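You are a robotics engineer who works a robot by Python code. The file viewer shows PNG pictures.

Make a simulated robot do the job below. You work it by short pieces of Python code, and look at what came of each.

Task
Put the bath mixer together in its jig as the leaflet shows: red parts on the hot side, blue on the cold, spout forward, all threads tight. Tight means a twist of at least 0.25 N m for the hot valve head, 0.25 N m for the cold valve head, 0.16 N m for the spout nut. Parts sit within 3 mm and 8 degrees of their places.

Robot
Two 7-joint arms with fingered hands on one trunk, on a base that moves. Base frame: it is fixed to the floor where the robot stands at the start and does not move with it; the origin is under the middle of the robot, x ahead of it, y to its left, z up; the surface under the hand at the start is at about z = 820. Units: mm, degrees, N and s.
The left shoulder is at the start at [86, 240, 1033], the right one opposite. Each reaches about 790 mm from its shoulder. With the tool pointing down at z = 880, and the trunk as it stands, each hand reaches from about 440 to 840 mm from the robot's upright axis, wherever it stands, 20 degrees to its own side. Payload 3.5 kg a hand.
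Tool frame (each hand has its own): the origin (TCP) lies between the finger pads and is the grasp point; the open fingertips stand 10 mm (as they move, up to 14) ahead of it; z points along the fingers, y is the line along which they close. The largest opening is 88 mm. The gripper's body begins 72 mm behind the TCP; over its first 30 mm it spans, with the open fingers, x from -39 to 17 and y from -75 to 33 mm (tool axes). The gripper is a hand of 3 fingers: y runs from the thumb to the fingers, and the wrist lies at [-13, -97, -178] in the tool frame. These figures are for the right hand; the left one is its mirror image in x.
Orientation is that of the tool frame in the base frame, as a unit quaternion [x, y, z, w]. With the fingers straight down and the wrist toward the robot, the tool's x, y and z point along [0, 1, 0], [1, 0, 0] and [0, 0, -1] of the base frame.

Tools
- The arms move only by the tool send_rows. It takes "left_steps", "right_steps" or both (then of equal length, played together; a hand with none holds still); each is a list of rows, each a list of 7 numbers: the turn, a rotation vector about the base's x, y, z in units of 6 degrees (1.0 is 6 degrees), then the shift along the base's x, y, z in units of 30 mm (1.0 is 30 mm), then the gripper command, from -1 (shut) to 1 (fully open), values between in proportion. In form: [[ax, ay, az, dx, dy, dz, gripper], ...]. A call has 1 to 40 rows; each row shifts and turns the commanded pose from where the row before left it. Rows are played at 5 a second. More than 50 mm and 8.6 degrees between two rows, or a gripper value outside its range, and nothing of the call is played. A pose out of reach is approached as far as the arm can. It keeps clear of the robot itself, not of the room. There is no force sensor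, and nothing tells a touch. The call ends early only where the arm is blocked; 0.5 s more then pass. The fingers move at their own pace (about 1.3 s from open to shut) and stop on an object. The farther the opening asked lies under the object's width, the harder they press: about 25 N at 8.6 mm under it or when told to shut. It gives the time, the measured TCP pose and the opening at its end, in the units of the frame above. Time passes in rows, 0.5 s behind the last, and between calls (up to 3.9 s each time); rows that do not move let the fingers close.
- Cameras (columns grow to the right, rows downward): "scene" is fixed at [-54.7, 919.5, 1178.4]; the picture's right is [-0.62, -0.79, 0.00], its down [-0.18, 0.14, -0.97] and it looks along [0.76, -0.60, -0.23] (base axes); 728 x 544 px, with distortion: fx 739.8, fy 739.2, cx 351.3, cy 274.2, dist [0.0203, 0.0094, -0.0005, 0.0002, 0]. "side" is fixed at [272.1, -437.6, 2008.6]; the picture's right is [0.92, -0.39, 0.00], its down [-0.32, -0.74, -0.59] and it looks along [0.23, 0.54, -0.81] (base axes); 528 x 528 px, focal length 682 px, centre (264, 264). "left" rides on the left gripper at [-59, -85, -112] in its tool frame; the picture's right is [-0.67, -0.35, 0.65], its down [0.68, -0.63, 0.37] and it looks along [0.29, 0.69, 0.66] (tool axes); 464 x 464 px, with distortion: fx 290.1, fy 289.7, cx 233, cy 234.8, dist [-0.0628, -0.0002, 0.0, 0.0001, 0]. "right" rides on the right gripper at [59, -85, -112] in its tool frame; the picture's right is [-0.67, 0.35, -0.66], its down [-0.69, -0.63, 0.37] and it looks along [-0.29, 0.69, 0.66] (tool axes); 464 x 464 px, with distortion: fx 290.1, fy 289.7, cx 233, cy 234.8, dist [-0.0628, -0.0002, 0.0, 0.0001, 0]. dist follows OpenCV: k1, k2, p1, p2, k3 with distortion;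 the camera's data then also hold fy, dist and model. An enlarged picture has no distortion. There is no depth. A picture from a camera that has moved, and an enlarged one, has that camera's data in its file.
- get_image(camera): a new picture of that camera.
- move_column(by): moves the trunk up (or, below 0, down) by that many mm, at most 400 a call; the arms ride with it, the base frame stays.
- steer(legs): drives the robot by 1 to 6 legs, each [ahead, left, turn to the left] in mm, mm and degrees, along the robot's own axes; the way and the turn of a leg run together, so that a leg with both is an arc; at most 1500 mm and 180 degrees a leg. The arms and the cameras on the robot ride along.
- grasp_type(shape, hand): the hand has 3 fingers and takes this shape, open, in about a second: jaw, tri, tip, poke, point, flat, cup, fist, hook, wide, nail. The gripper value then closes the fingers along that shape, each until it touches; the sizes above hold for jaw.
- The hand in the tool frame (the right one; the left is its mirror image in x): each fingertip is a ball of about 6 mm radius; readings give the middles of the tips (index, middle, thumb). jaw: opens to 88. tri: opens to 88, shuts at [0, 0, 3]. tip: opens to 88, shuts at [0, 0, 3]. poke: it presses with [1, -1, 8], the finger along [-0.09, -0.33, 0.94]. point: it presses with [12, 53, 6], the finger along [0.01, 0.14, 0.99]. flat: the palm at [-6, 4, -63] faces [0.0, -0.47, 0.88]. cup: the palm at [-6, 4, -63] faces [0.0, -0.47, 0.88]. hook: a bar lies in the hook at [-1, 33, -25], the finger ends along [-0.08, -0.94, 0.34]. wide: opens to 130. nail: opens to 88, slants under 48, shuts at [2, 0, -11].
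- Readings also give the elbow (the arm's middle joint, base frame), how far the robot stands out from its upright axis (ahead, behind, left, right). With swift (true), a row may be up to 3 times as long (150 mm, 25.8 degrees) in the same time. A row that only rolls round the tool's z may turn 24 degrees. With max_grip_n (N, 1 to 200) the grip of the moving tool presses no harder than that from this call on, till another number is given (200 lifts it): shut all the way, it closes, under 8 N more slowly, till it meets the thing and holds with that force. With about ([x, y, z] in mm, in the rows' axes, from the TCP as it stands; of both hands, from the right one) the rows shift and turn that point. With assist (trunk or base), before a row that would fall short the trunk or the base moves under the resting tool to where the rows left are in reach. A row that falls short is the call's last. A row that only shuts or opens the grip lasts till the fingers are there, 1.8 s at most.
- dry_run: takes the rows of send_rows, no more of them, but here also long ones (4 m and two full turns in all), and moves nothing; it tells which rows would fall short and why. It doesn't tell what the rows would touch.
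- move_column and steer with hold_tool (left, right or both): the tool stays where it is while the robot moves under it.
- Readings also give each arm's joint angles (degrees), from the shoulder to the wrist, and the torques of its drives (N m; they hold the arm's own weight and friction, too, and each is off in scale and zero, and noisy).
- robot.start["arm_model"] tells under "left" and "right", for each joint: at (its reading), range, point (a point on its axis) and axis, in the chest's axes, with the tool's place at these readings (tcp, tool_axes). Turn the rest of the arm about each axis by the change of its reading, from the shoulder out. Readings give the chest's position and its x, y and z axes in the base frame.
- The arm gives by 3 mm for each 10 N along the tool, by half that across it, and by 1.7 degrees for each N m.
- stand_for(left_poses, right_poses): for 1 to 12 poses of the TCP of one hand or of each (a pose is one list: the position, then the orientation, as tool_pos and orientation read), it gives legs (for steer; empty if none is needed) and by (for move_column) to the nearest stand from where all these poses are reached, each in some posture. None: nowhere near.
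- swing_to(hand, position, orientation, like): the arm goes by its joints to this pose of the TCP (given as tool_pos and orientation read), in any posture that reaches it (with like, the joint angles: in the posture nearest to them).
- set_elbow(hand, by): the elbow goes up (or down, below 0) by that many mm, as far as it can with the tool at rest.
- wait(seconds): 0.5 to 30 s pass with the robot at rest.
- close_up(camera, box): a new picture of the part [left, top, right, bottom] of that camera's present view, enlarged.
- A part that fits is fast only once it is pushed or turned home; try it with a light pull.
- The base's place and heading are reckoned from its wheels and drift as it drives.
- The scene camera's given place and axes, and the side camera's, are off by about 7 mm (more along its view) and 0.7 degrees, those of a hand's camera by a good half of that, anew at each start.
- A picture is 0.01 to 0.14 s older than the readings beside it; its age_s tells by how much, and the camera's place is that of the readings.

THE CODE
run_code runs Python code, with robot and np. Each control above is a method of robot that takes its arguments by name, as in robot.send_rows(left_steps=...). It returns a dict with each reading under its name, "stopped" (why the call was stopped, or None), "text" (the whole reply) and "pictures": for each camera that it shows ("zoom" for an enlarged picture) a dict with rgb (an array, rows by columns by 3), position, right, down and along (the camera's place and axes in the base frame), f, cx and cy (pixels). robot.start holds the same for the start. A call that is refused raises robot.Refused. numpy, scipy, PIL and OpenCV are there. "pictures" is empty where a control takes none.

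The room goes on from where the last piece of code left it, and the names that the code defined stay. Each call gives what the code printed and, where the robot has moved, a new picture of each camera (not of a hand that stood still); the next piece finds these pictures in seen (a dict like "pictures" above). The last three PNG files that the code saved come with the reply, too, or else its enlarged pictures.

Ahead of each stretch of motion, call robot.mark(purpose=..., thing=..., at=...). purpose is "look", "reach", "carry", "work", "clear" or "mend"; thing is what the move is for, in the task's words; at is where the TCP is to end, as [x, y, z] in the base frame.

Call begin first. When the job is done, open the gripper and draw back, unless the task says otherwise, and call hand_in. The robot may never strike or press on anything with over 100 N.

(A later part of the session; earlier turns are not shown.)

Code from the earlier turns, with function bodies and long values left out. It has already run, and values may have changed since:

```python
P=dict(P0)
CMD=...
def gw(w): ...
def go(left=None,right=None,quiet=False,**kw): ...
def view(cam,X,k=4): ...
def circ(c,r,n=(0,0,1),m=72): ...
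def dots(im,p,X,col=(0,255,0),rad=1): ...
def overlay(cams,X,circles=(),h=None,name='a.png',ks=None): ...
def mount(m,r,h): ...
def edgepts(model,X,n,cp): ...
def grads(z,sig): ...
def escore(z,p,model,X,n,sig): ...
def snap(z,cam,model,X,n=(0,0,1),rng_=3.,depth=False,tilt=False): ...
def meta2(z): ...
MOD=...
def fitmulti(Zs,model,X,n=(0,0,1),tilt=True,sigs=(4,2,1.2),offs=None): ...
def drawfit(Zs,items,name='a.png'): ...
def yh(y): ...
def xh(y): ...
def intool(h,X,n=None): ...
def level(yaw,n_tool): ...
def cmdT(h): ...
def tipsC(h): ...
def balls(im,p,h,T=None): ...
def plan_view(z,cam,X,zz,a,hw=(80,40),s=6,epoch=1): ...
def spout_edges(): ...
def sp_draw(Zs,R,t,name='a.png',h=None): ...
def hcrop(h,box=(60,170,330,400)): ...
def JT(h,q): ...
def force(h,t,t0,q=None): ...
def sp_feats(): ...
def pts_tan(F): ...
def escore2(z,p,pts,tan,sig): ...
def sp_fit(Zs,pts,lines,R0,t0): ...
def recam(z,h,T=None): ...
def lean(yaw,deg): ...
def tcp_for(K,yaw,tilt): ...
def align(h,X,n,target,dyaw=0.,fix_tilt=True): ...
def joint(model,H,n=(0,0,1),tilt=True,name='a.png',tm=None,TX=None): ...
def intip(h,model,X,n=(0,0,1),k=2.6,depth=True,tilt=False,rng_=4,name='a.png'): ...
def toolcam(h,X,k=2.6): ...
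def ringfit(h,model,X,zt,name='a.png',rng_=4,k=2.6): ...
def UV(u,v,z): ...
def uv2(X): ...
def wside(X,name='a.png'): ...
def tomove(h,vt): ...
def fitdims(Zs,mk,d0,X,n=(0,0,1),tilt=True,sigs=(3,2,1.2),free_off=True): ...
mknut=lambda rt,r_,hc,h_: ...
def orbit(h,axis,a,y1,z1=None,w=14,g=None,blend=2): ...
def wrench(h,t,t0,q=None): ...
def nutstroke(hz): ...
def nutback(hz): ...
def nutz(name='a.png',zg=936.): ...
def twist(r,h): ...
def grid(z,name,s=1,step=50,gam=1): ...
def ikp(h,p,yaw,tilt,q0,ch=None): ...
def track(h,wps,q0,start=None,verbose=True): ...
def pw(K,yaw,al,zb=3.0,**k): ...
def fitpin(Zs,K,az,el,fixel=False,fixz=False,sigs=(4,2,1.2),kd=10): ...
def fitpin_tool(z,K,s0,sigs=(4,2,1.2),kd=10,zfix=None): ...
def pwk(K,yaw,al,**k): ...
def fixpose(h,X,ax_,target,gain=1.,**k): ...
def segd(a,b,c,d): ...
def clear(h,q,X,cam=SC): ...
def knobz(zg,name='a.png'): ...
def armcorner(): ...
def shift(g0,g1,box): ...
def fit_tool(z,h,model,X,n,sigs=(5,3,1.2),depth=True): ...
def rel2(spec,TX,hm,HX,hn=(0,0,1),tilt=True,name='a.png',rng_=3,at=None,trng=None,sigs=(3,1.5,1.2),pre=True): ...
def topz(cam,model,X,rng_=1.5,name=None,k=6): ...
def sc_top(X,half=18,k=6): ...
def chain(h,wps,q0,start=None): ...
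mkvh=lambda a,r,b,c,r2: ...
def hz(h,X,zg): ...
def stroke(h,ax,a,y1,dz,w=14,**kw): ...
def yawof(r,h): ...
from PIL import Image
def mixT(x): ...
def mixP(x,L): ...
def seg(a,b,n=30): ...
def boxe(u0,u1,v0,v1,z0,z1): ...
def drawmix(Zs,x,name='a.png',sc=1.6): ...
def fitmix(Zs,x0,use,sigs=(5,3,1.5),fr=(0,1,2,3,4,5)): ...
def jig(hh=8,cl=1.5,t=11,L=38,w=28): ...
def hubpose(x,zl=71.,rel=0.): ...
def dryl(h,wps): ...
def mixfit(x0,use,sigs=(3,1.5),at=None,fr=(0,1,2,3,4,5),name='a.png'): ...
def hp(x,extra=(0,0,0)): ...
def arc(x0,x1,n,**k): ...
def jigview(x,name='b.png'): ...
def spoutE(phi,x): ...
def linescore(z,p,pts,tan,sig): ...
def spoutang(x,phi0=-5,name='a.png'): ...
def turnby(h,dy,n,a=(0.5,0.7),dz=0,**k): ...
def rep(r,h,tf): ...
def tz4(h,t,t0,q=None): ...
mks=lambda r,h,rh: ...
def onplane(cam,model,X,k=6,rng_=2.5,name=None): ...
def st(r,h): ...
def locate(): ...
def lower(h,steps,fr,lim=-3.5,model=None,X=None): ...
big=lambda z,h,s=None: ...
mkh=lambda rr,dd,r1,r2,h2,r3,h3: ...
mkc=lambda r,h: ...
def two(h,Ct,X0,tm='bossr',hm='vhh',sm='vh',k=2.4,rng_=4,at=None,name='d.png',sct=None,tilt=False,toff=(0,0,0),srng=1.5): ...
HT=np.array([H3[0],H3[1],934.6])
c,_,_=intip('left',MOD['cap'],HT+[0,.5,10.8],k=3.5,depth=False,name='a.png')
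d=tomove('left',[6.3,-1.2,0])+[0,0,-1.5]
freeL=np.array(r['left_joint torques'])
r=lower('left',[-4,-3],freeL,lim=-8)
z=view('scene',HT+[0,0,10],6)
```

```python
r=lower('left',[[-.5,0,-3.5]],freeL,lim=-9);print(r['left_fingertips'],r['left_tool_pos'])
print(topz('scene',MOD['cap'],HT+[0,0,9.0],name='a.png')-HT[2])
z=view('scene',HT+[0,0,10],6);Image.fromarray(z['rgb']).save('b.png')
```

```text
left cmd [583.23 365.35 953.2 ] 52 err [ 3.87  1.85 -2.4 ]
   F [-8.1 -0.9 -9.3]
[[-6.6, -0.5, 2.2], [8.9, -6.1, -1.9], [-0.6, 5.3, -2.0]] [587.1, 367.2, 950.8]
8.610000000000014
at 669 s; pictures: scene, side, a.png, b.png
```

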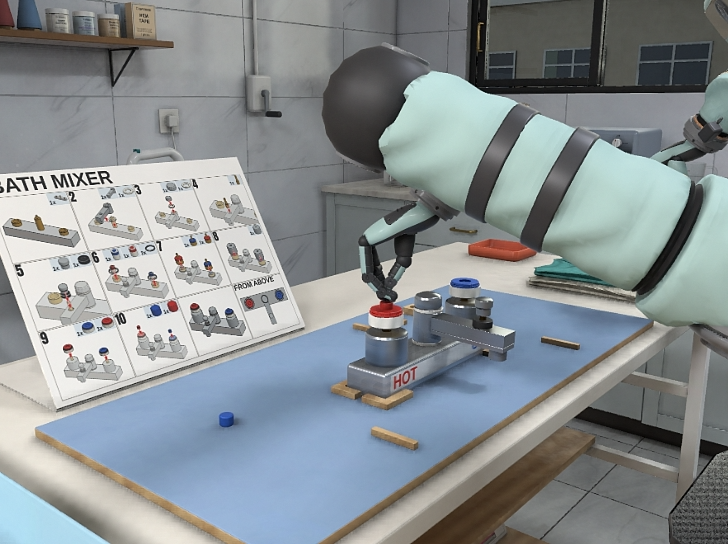

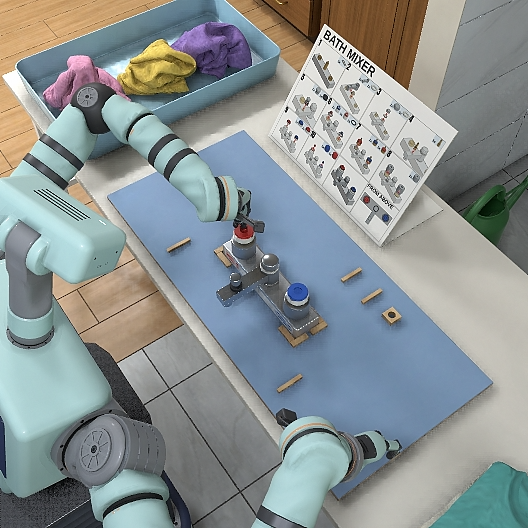

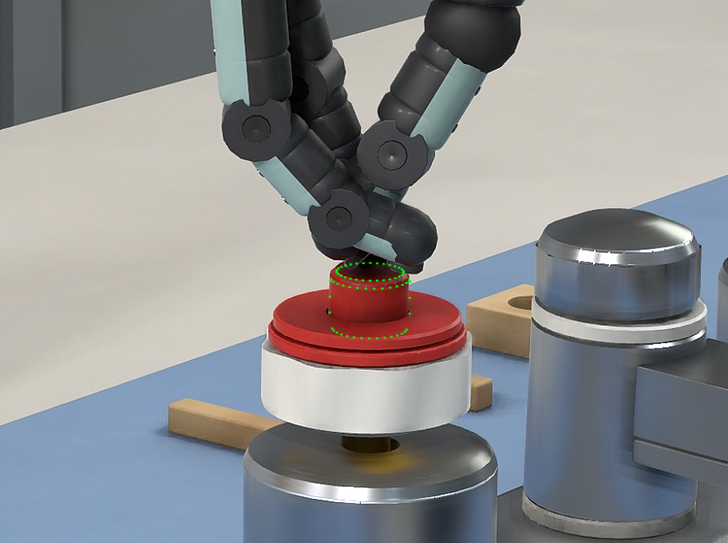

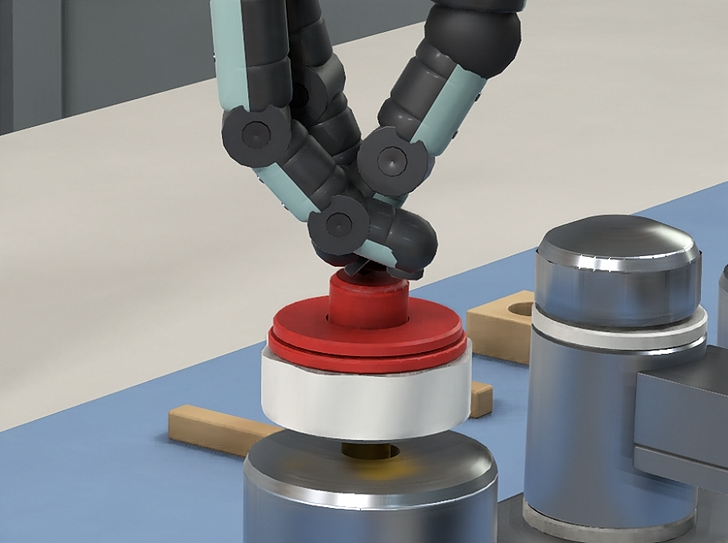

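```python
r=lower('left',[[1.8,0,-2]],freeL,lim=-9);print(r['left_fingertips'],r['left_tool_pos'])
print(topz('scene',MOD['cap'],HT+[0,0,8.6],name='a.png')-HT[2], topz('scene',MOD['hdl'],HT))
```

```text
left cmd [585.03 365.35 951.2 ] 52 err [3.47 2.55 1.3 ]
   F [ -7.8  -0.4 -10.3]
[[-7.5, -2.3, 1.3], [8.9, -6.1, -1.9], [-0.6, 5.3, -2.0]] [588.5, 367.9, 952.5]
9.18999999999994 934.45
at 669 s; pictures: scene, side, a.png
```

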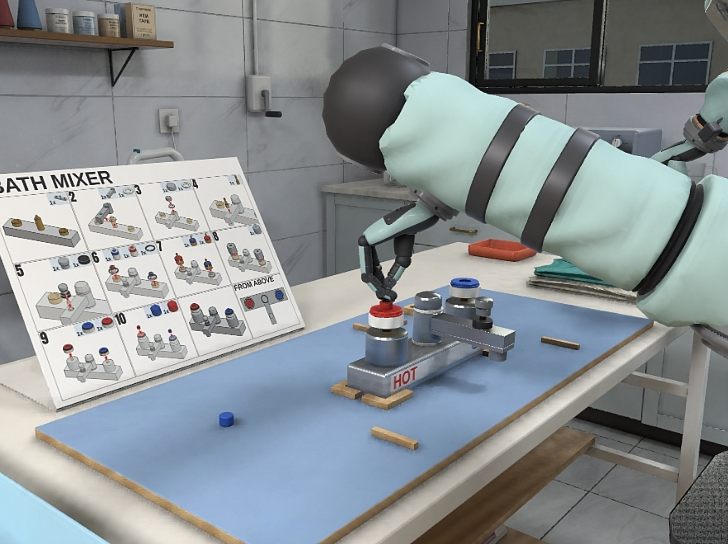

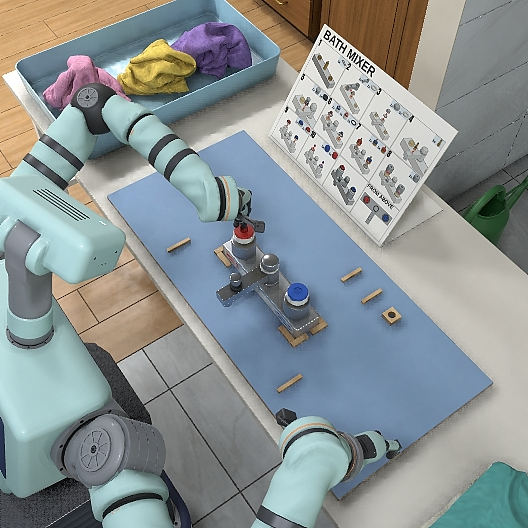

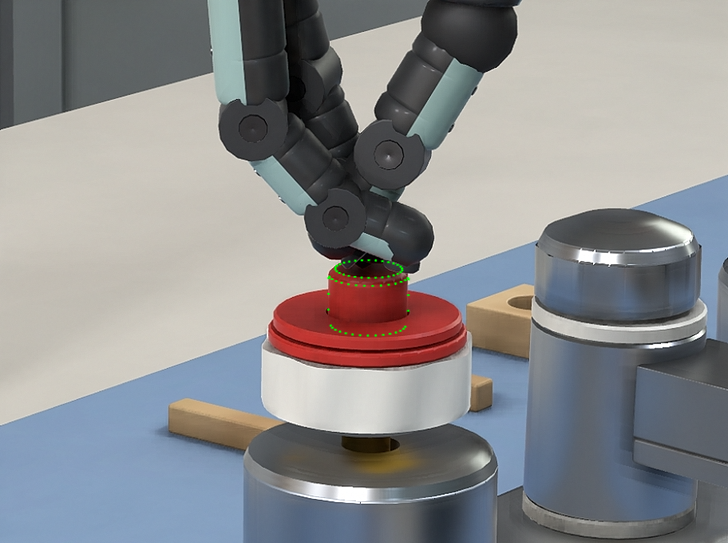

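```python
robot.mark(purpose='work',thing='red cap',at=[589.3,362,950])
r=go(left=[dict(d=[0,0,12],n=2),dict(p=[589.2,362,963.5],g=gw(25),gnow=True,n=3,hold=1),dict(p=[589.2,362,951],n=3)],quiet=True);print(r['left_width'],r['left_fingertips'],r['left_tool_pos'])
freeL=np.array(r['left_joint torques'])
X=two('left',HT,HT+[0,0,8.8],tm='hdlh',hm='cap',sm='cap',sct='hdl',k=3,at=HT+[0,0,6],rng_=2,tilt=True)
c,_,_=intip('left',MOD['cap'],X,k=3.5,depth=False,name=None);print(c.round(2))
print(topz('scene',MOD['cap'],HT+[0,0,8.6])-HT[2], topz('scene',MOD['hdl'],HT))
```

```text
left cmd [589.2 362.  951. ] 52 err [ 3.3  1.6 -7.3]
24.5 [[-7.2, 18.0, 3.5], [7.2, 18.1, 2.6], [-0.3, -19.8, 2.5]] [592.5, 363.6, 943.7]
oh [ 0.69 -0.54 -0.4 ] os [-0.08 -0.04 -0.11] held-target [-0.43  0.23  9.27] res [-0.04  0.05 -0.05 -0.03] tilts [-2.5  1.9] [-1.7  2. ]
[-0.22 -0.34  0.07]
9.299999999999955 934.49
at 672 s; pictures: scene, left, side, d.png
```

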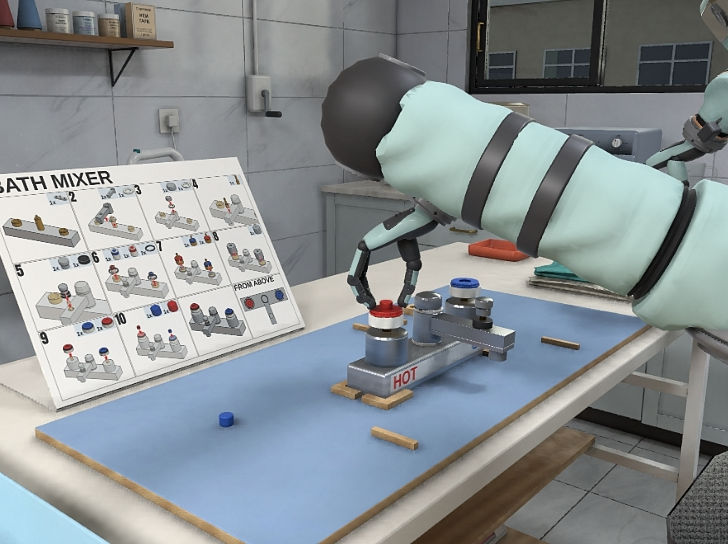

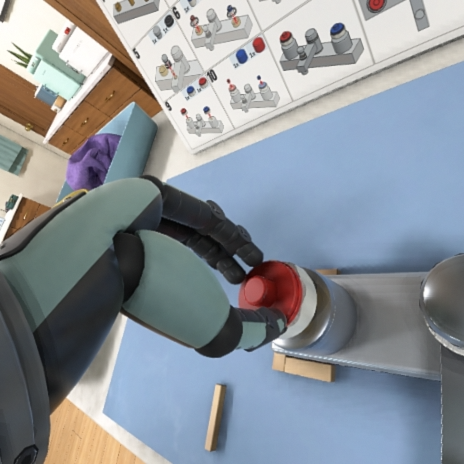

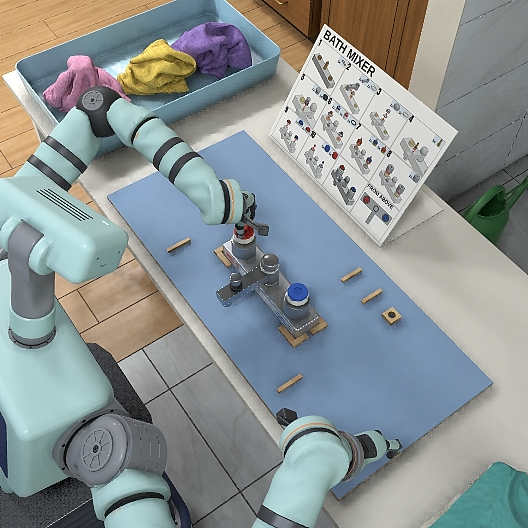

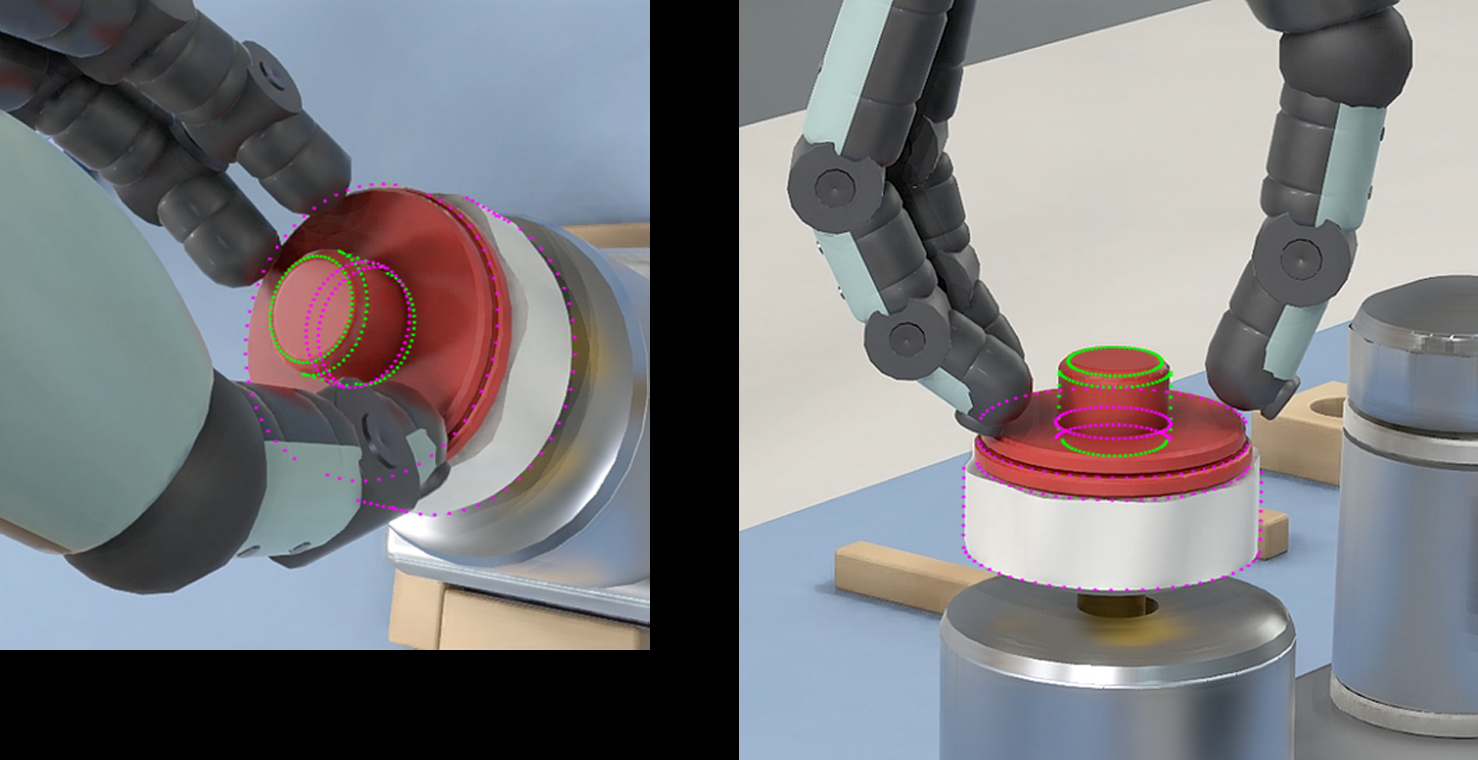

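```python
r=go(left=[dict(g=-1,gnow=True,n=1,hold=5)],quiet=True,max_grip_n=4.5);print(r['left_width'],r['left_fingertips'],r['left_tool_pos'],force('left',r['left_joint torques'],freeL).round(1))
print(topz('scene',MOD['cap'],HT+[0,0,9.2])-HT[2])
r=go(left=[dict(d=[0,0,2.5],n=2)],quiet=True);print(r['left_width'],r['left_fingertips'],r['left_tool_pos'],force('left',r['left_joint torques'],freeL).round(1))
print(topz('scene',MOD['cap'],HT+[0,0,9.6],name='a.png',rng_=2.5)-HT[2], topz('scene',MOD['hdl'],HT))
```

```text
left cmd [589.2 362.  951. ] 52 err [ 2.3  0.7 -5.8]
8.3 [[-8.3, 9.1, 3.7], [6.8, 9.6, 3.2], [-0.2, -11.3, 1.6]] [591.5, 362.7, 945.2] [-2.6 -1.3  0.1]
9.289999999999964
    left cmd [589.2 362.  953.5] 52 err [ 1.   0.9 -7.5]
8.0 [[-8.3, 9.1, 3.7], [6.8, 9.6, 3.2], [-0.4, -12.8, 1.5]] [590.2, 362.9, 946.0] [-1.3 -0.   0.5]
10.669999999999959 934.44
at 674 s; pictures: scene, left, side, a.png
```

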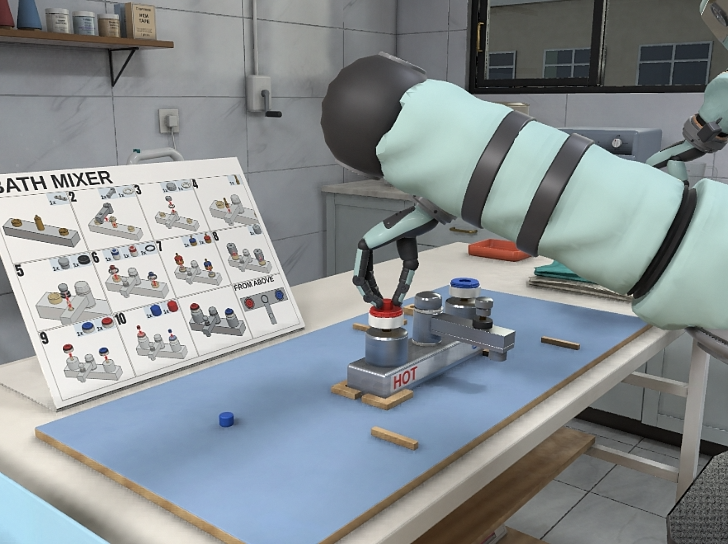

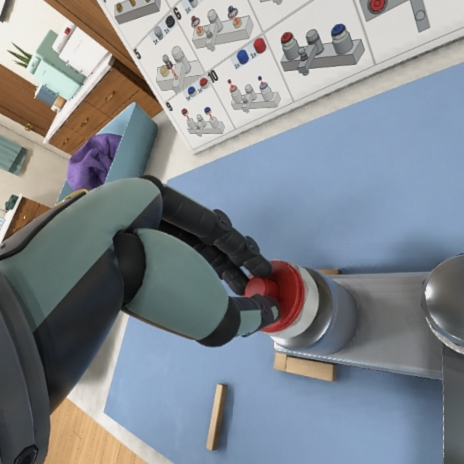

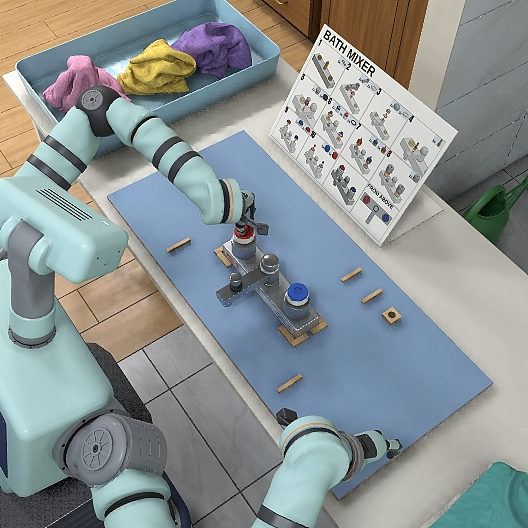

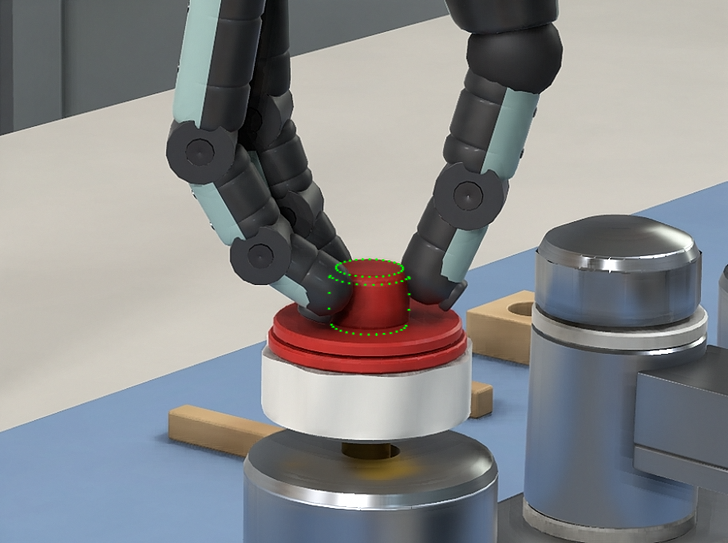

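```python
robot.mark(purpose='work',thing='red cap',at=[589.2,362,956.5])
r=go(left=[dict(d=[0,0,3],n=2)],quiet=True);print(r['left_width'],r['left_fingertips'],r['left_tool_pos'],force('left',r['left_joint torques'],freeL).round(1))
X=two('left',HT,HT+[0,0,13.5],tm='hdlh',hm='cap',sm='cap',sct='hdl',k=3.5,at=HT+[0,0,6],rng_=2.5,tilt=True)
c,nn,_=intip('left',MOD['cap'],X,k=3.5,depth=False,name=None);print(c.round(2))
z=view('scene',np.array(P['capB'])-[0,0,5],6);Image.fromarray(z['rgb']).save('b.png')
print(MOD['cap'])
```

```text
left cmd [589.2 362.  956.5] 52 err [ 2.7  0.4 -7.5]
8.0 [[-8.0, 8.2, 4.1], [6.8, 9.2, 3.0], [0.2, -12.7, 3.0]] [591.9, 362.4, 949.0] [-0.1  0.3  0.3]
oh [ 0.33 -0.4  -0.29] os [-0.16 -0.15 -0.09] held-target [-0.56 -0.74 13.96] res [ 0.07 -0.08  0.09  0.06] tilts [-2.   1.6] [ 0.4 -1.4]
[-0.48 -0.45  1.11]
[('c', 0, 6.7, 'all'), ('s', -2, -10.2, 8), ('c', -11.7, 7.5, 'near'), ('c', -1.3, 8, 'near')]
at 675 s; pictures: scene, left, side, d.png, b.png
```

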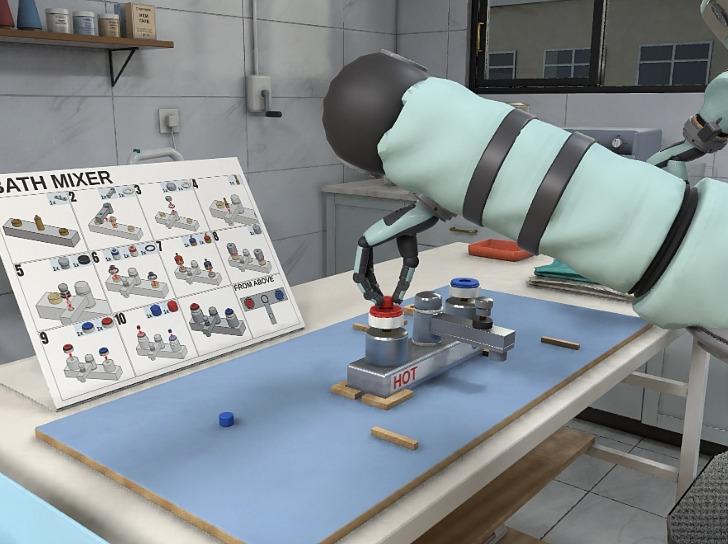

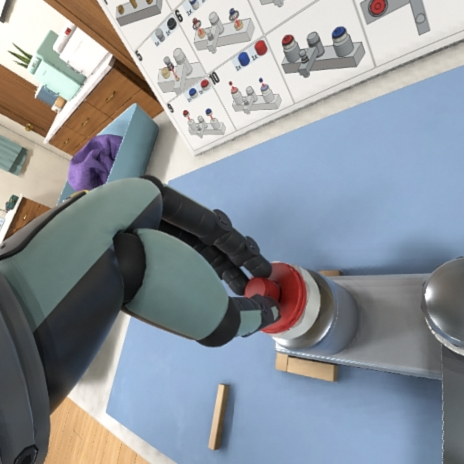

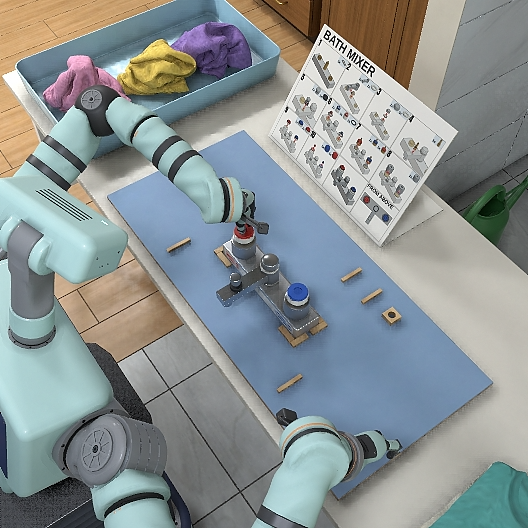

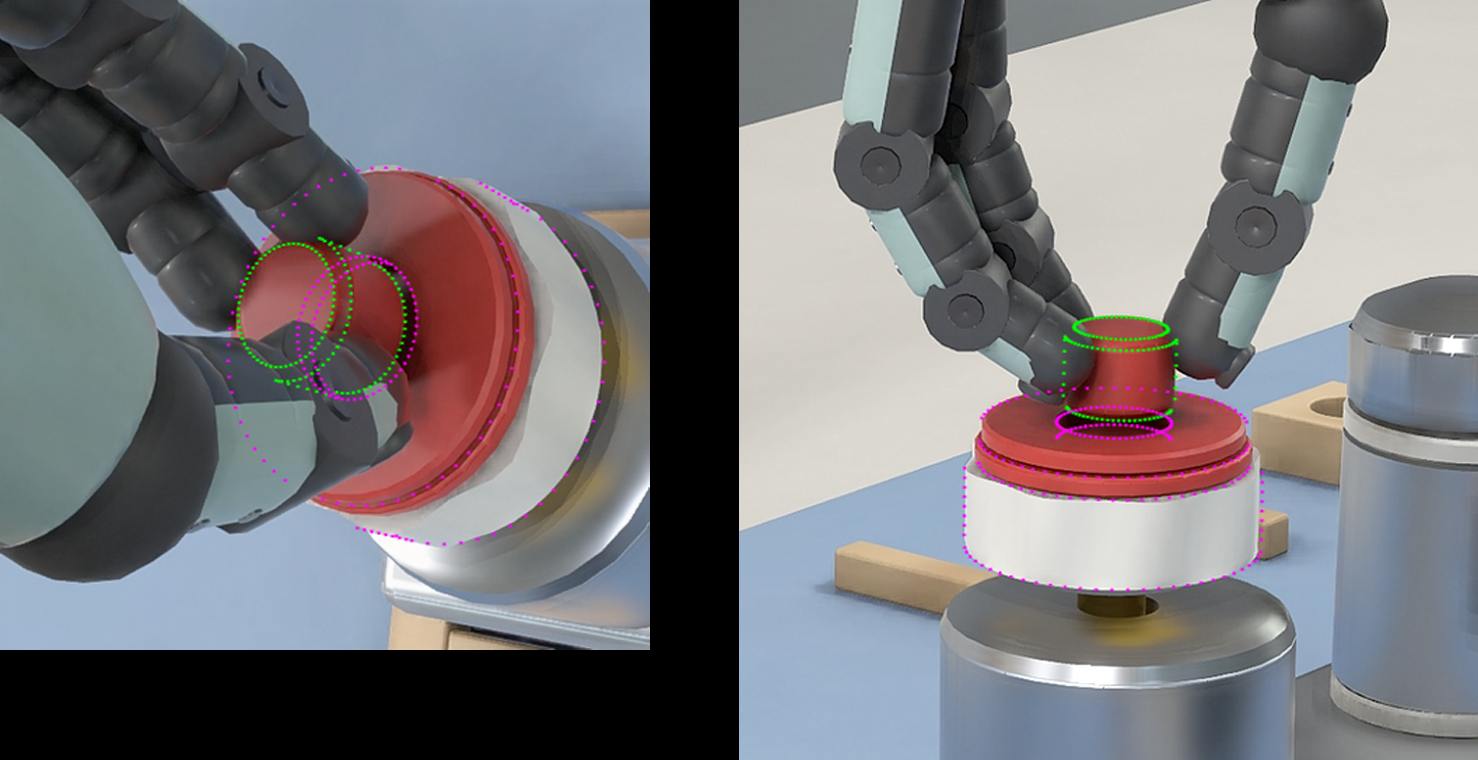

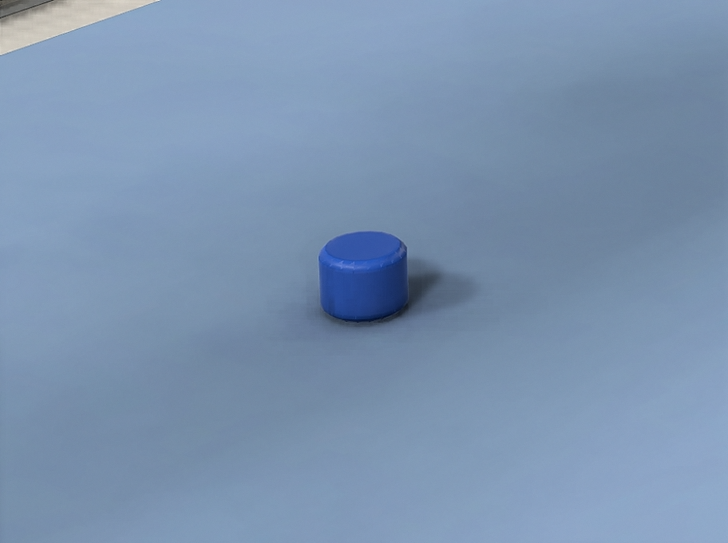

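```python
r=go(left=[dict(d=[.3,.3,4],n=1),dict(d=[0,.2,-5.5],n=3)],quiet=True);freeL=np.array(r['left_joint torques']);print(r['left_width'],r['left_tool_pos'])
X=two('left',HT,HT+[0,0,12.6],tm='hdlh',hm='cap',sm='cap',sct='hdl',k=3.5,at=HT+[0,0,6],rng_=2.)
```

```text
left cmd [589.5 362.5 955. ] 52 err [ 2.6  1.1 -6.2]
8.0 [592.1, 363.6, 948.8]
oh [ 0.01 -0.84 -0.64] os [-0.15 -0.14 -0.08] held-target [ 0.17 -0.27 14.39] res [ 0.17 -0.21  0.23  0.14] tilts [0. 0.] [0. 0.]
at 676 s; pictures: scene, side, d.png
```

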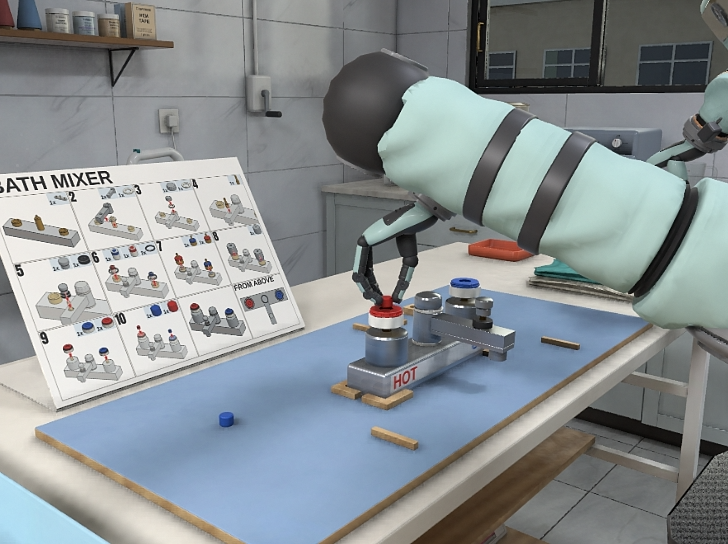

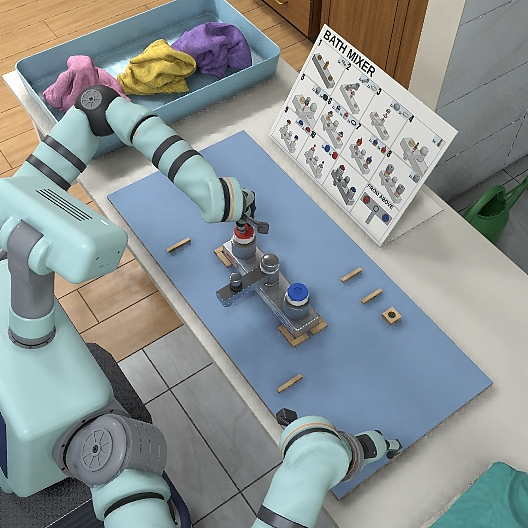

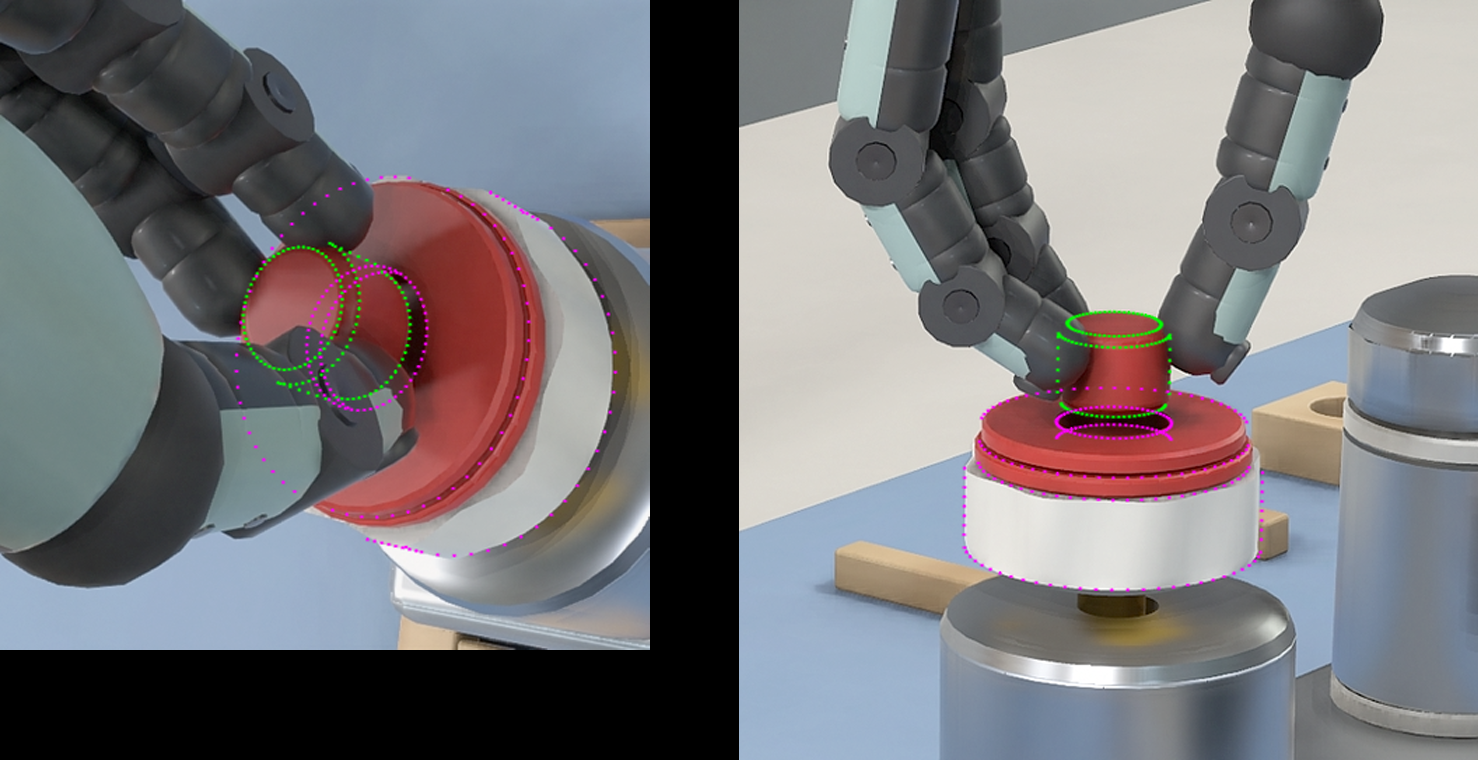

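```python
h0=14.4
for dz in(-3.4,-1.6):
    r=lower('left',[dz],freeL);h0+=dz
    print(topz('scene',MOD['cap'],HT+[0,0,max(h0,9.6)],name='a.png')-HT[2],r['left_fingertips'])
X=two('left',HT,HT+[0,0,9.8],tm='hdlh',hm='cap',sm='cap',sct='hdl',k=3.5,at=HT+[0,0,6],rng_=2.)
```

```text
left cmd [589.5 362.5 951.6] 52 err [ 4.6  2.1 -5.7]
   F [-1.6  0.2 -0.3]
11.5 [[-8.0, 8.2, 4.1], [6.8, 9.2, 3.0], [0.2, -12.7, 3.0]]
    left cmd [589.5 362.5 950. ] 52 err [ 4.3  1.8 -4.6]
   F [-0.1  0.2 -2.6]
10.299999999999955 [[-8.0, 8.2, 4.1], [6.8, 9.2, 3.0], [0.2, -12.7, 3.0]]
oh [ 1.23 -0.15 -0.06] os [-0.14 -0.1  -0.15] held-target [-0.52  0.18 10.43] res [ 0.18 -0.22  0.24  0.15] tilts [0. 0.] [0. 0.]
at 677 s; pictures: scene, left, side, a.png, d.png
```

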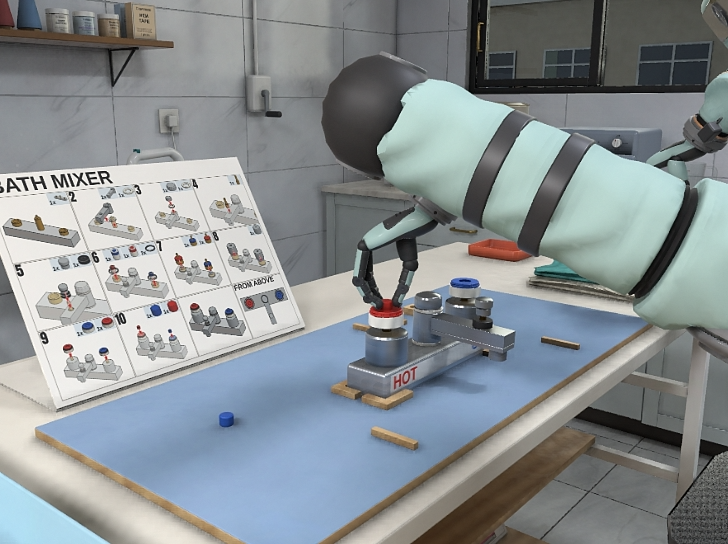

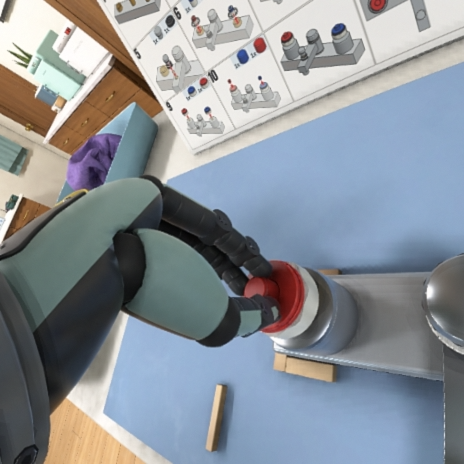

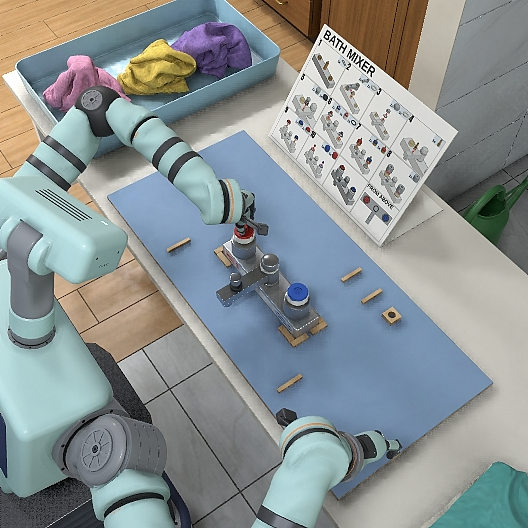

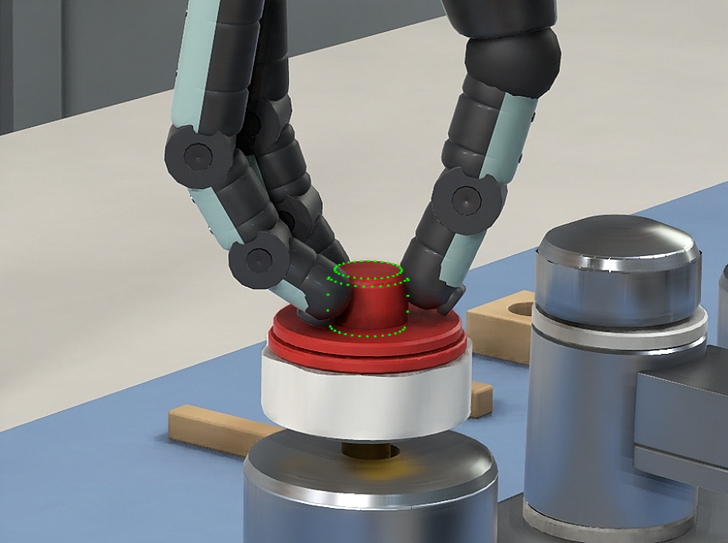

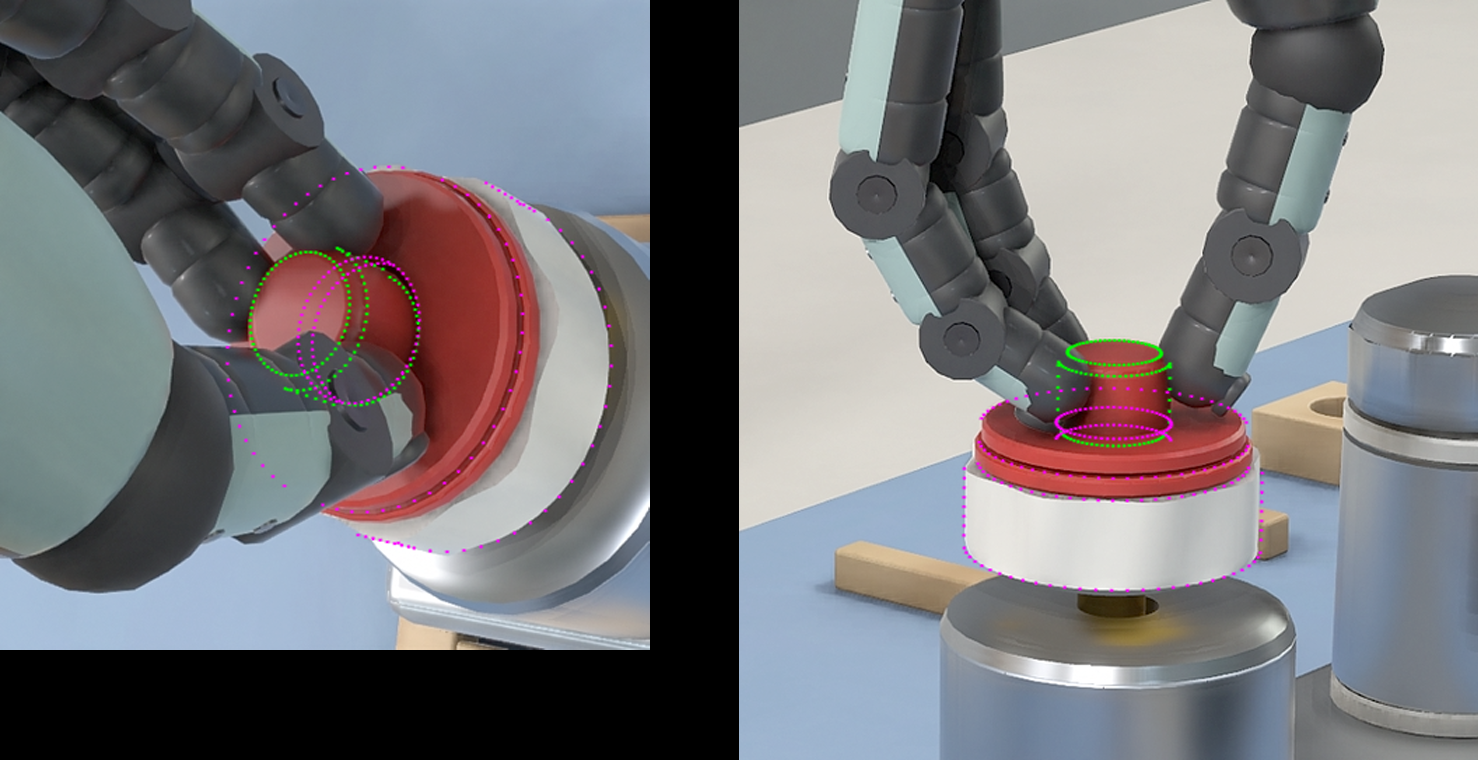

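```python
r=lower('left',[-2],freeL)
print(topz('scene',MOD['cap'],HT+[0,0,9.3],name='a.png')-HT[2],r['left_fingertips'],r['left_tool_pos'])
X=two('left',HT,HT+[0,0,9.3],tm='hdlh',hm='cap',sm='cap',sct='hdl',k=3.5,at=HT+[0,0,6],rng_=1.5)
```

```text
left cmd [589.5 362.5 948. ] 52 err [ 3.6  0.9 -3.5]
   F [-0.5  0.1 -3.9]
10.309999999999945 [[-8.0, 8.2, 4.1], [6.8, 9.2, 3.0], [0.2, -12.7, 3.0]] [593.1, 363.4, 944.5]
oh [-0.2  -0.45 -0.37] os [-0.16 -0.13 -0.12] held-target [ 0.17  0.07 10.33] res [ 0.07 -0.09  0.1   0.06] tilts [0. 0.] [0. 0.]
at 678 s; pictures: scene, side, a.png, d.png
```

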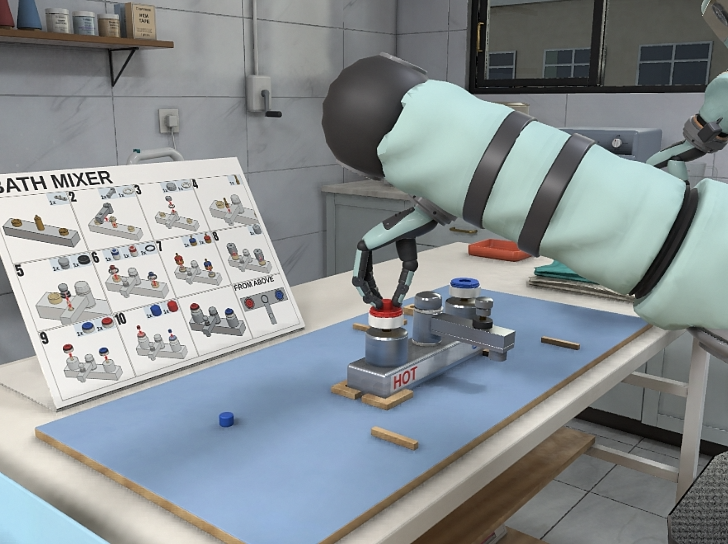

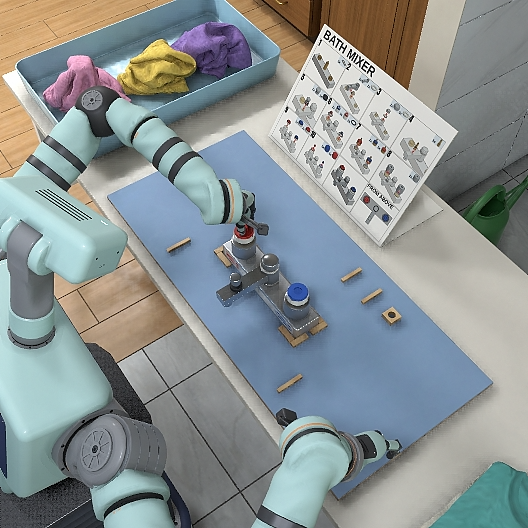

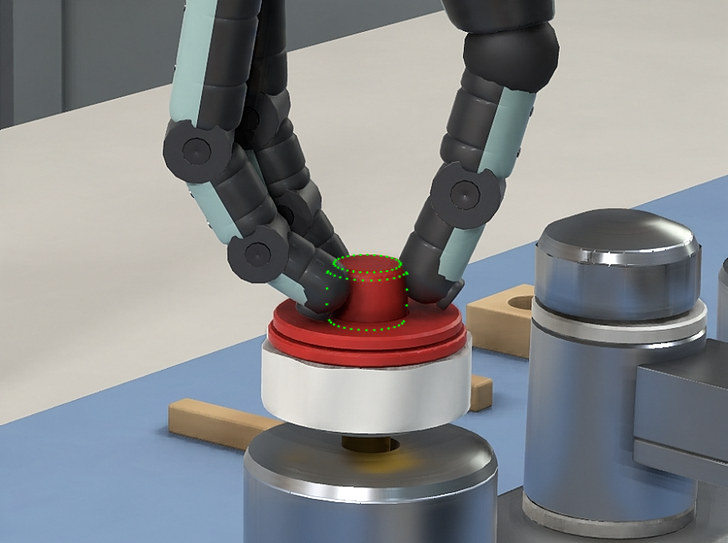

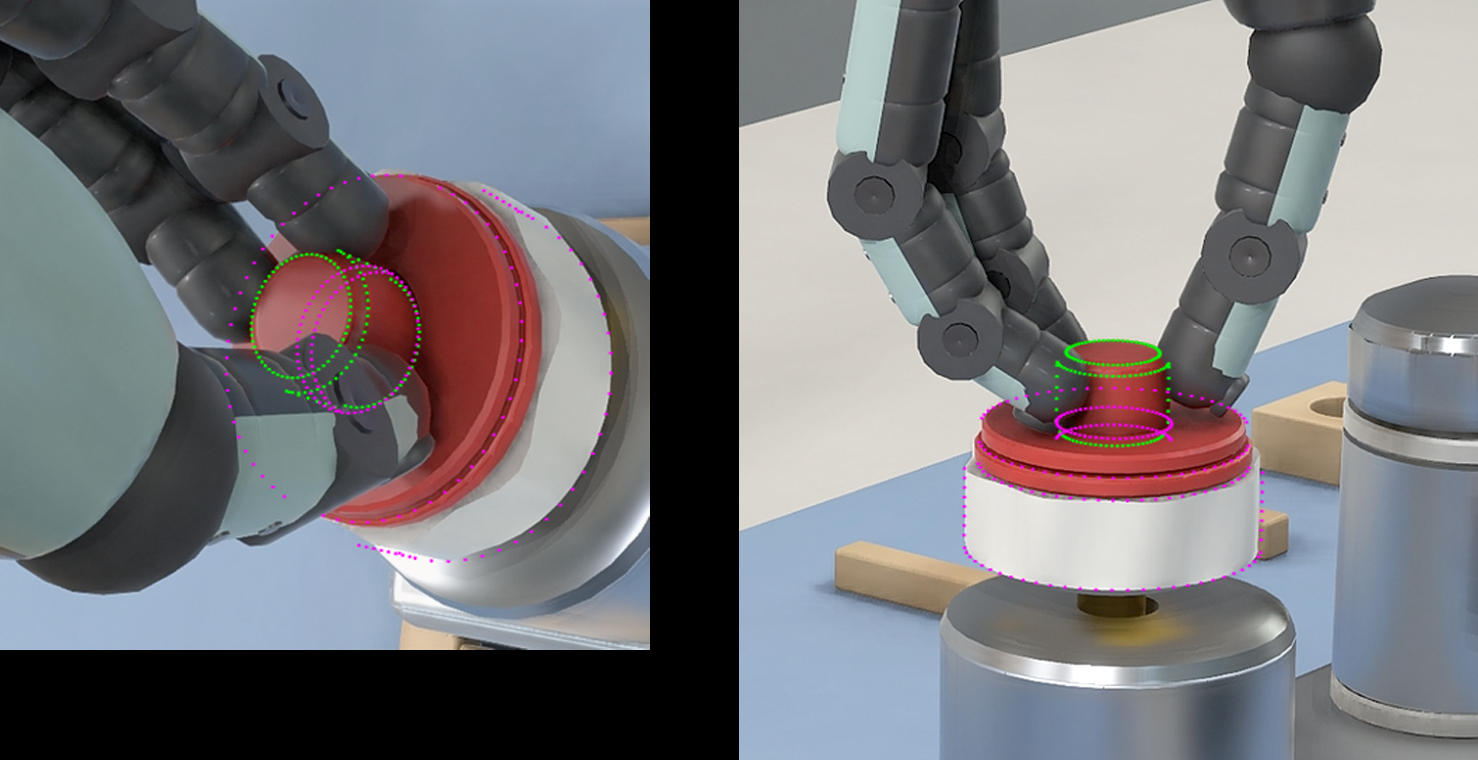

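```python
r=go(left=[dict(g=gw(20),gnow=True,d=[0,0,1.5],n=1,hold=2),dict(d=[-.3,-.3,14],n=2),dict(g=gw(1.5),gnow=True,n=1,hold=2),dict(d=[0,0,-3],n=1)],quiet=True,max_grip_n=20)
freeL=np.array(r['left_joint torques']);print(r['left_width'],r['left_fingertips'],r['left_tool_pos'])
c,_,_=intip('left',MOD['cap'],HT+[0,0,10.3],k=3.5,depth=False,name='a.png');print(c.round(2))
print(topz('scene',MOD['cap'],HT+[0,0,10.3],name='b.png')-HT[2])
```

```text
left cmd [589.2 362.2 960.5] 52 err [ 2.8  0.2 -7.5]
0.0 [[-7.0, -0.3, 3.7], [8.3, 2.3, 2.5], [0.9, -2.1, 1.8]] [592.0, 362.4, 953.0]
[-0.42  0.17  8.9 ]
10.329999999999927
at 682 s; pictures: scene, left, side, a.png, b.png
```

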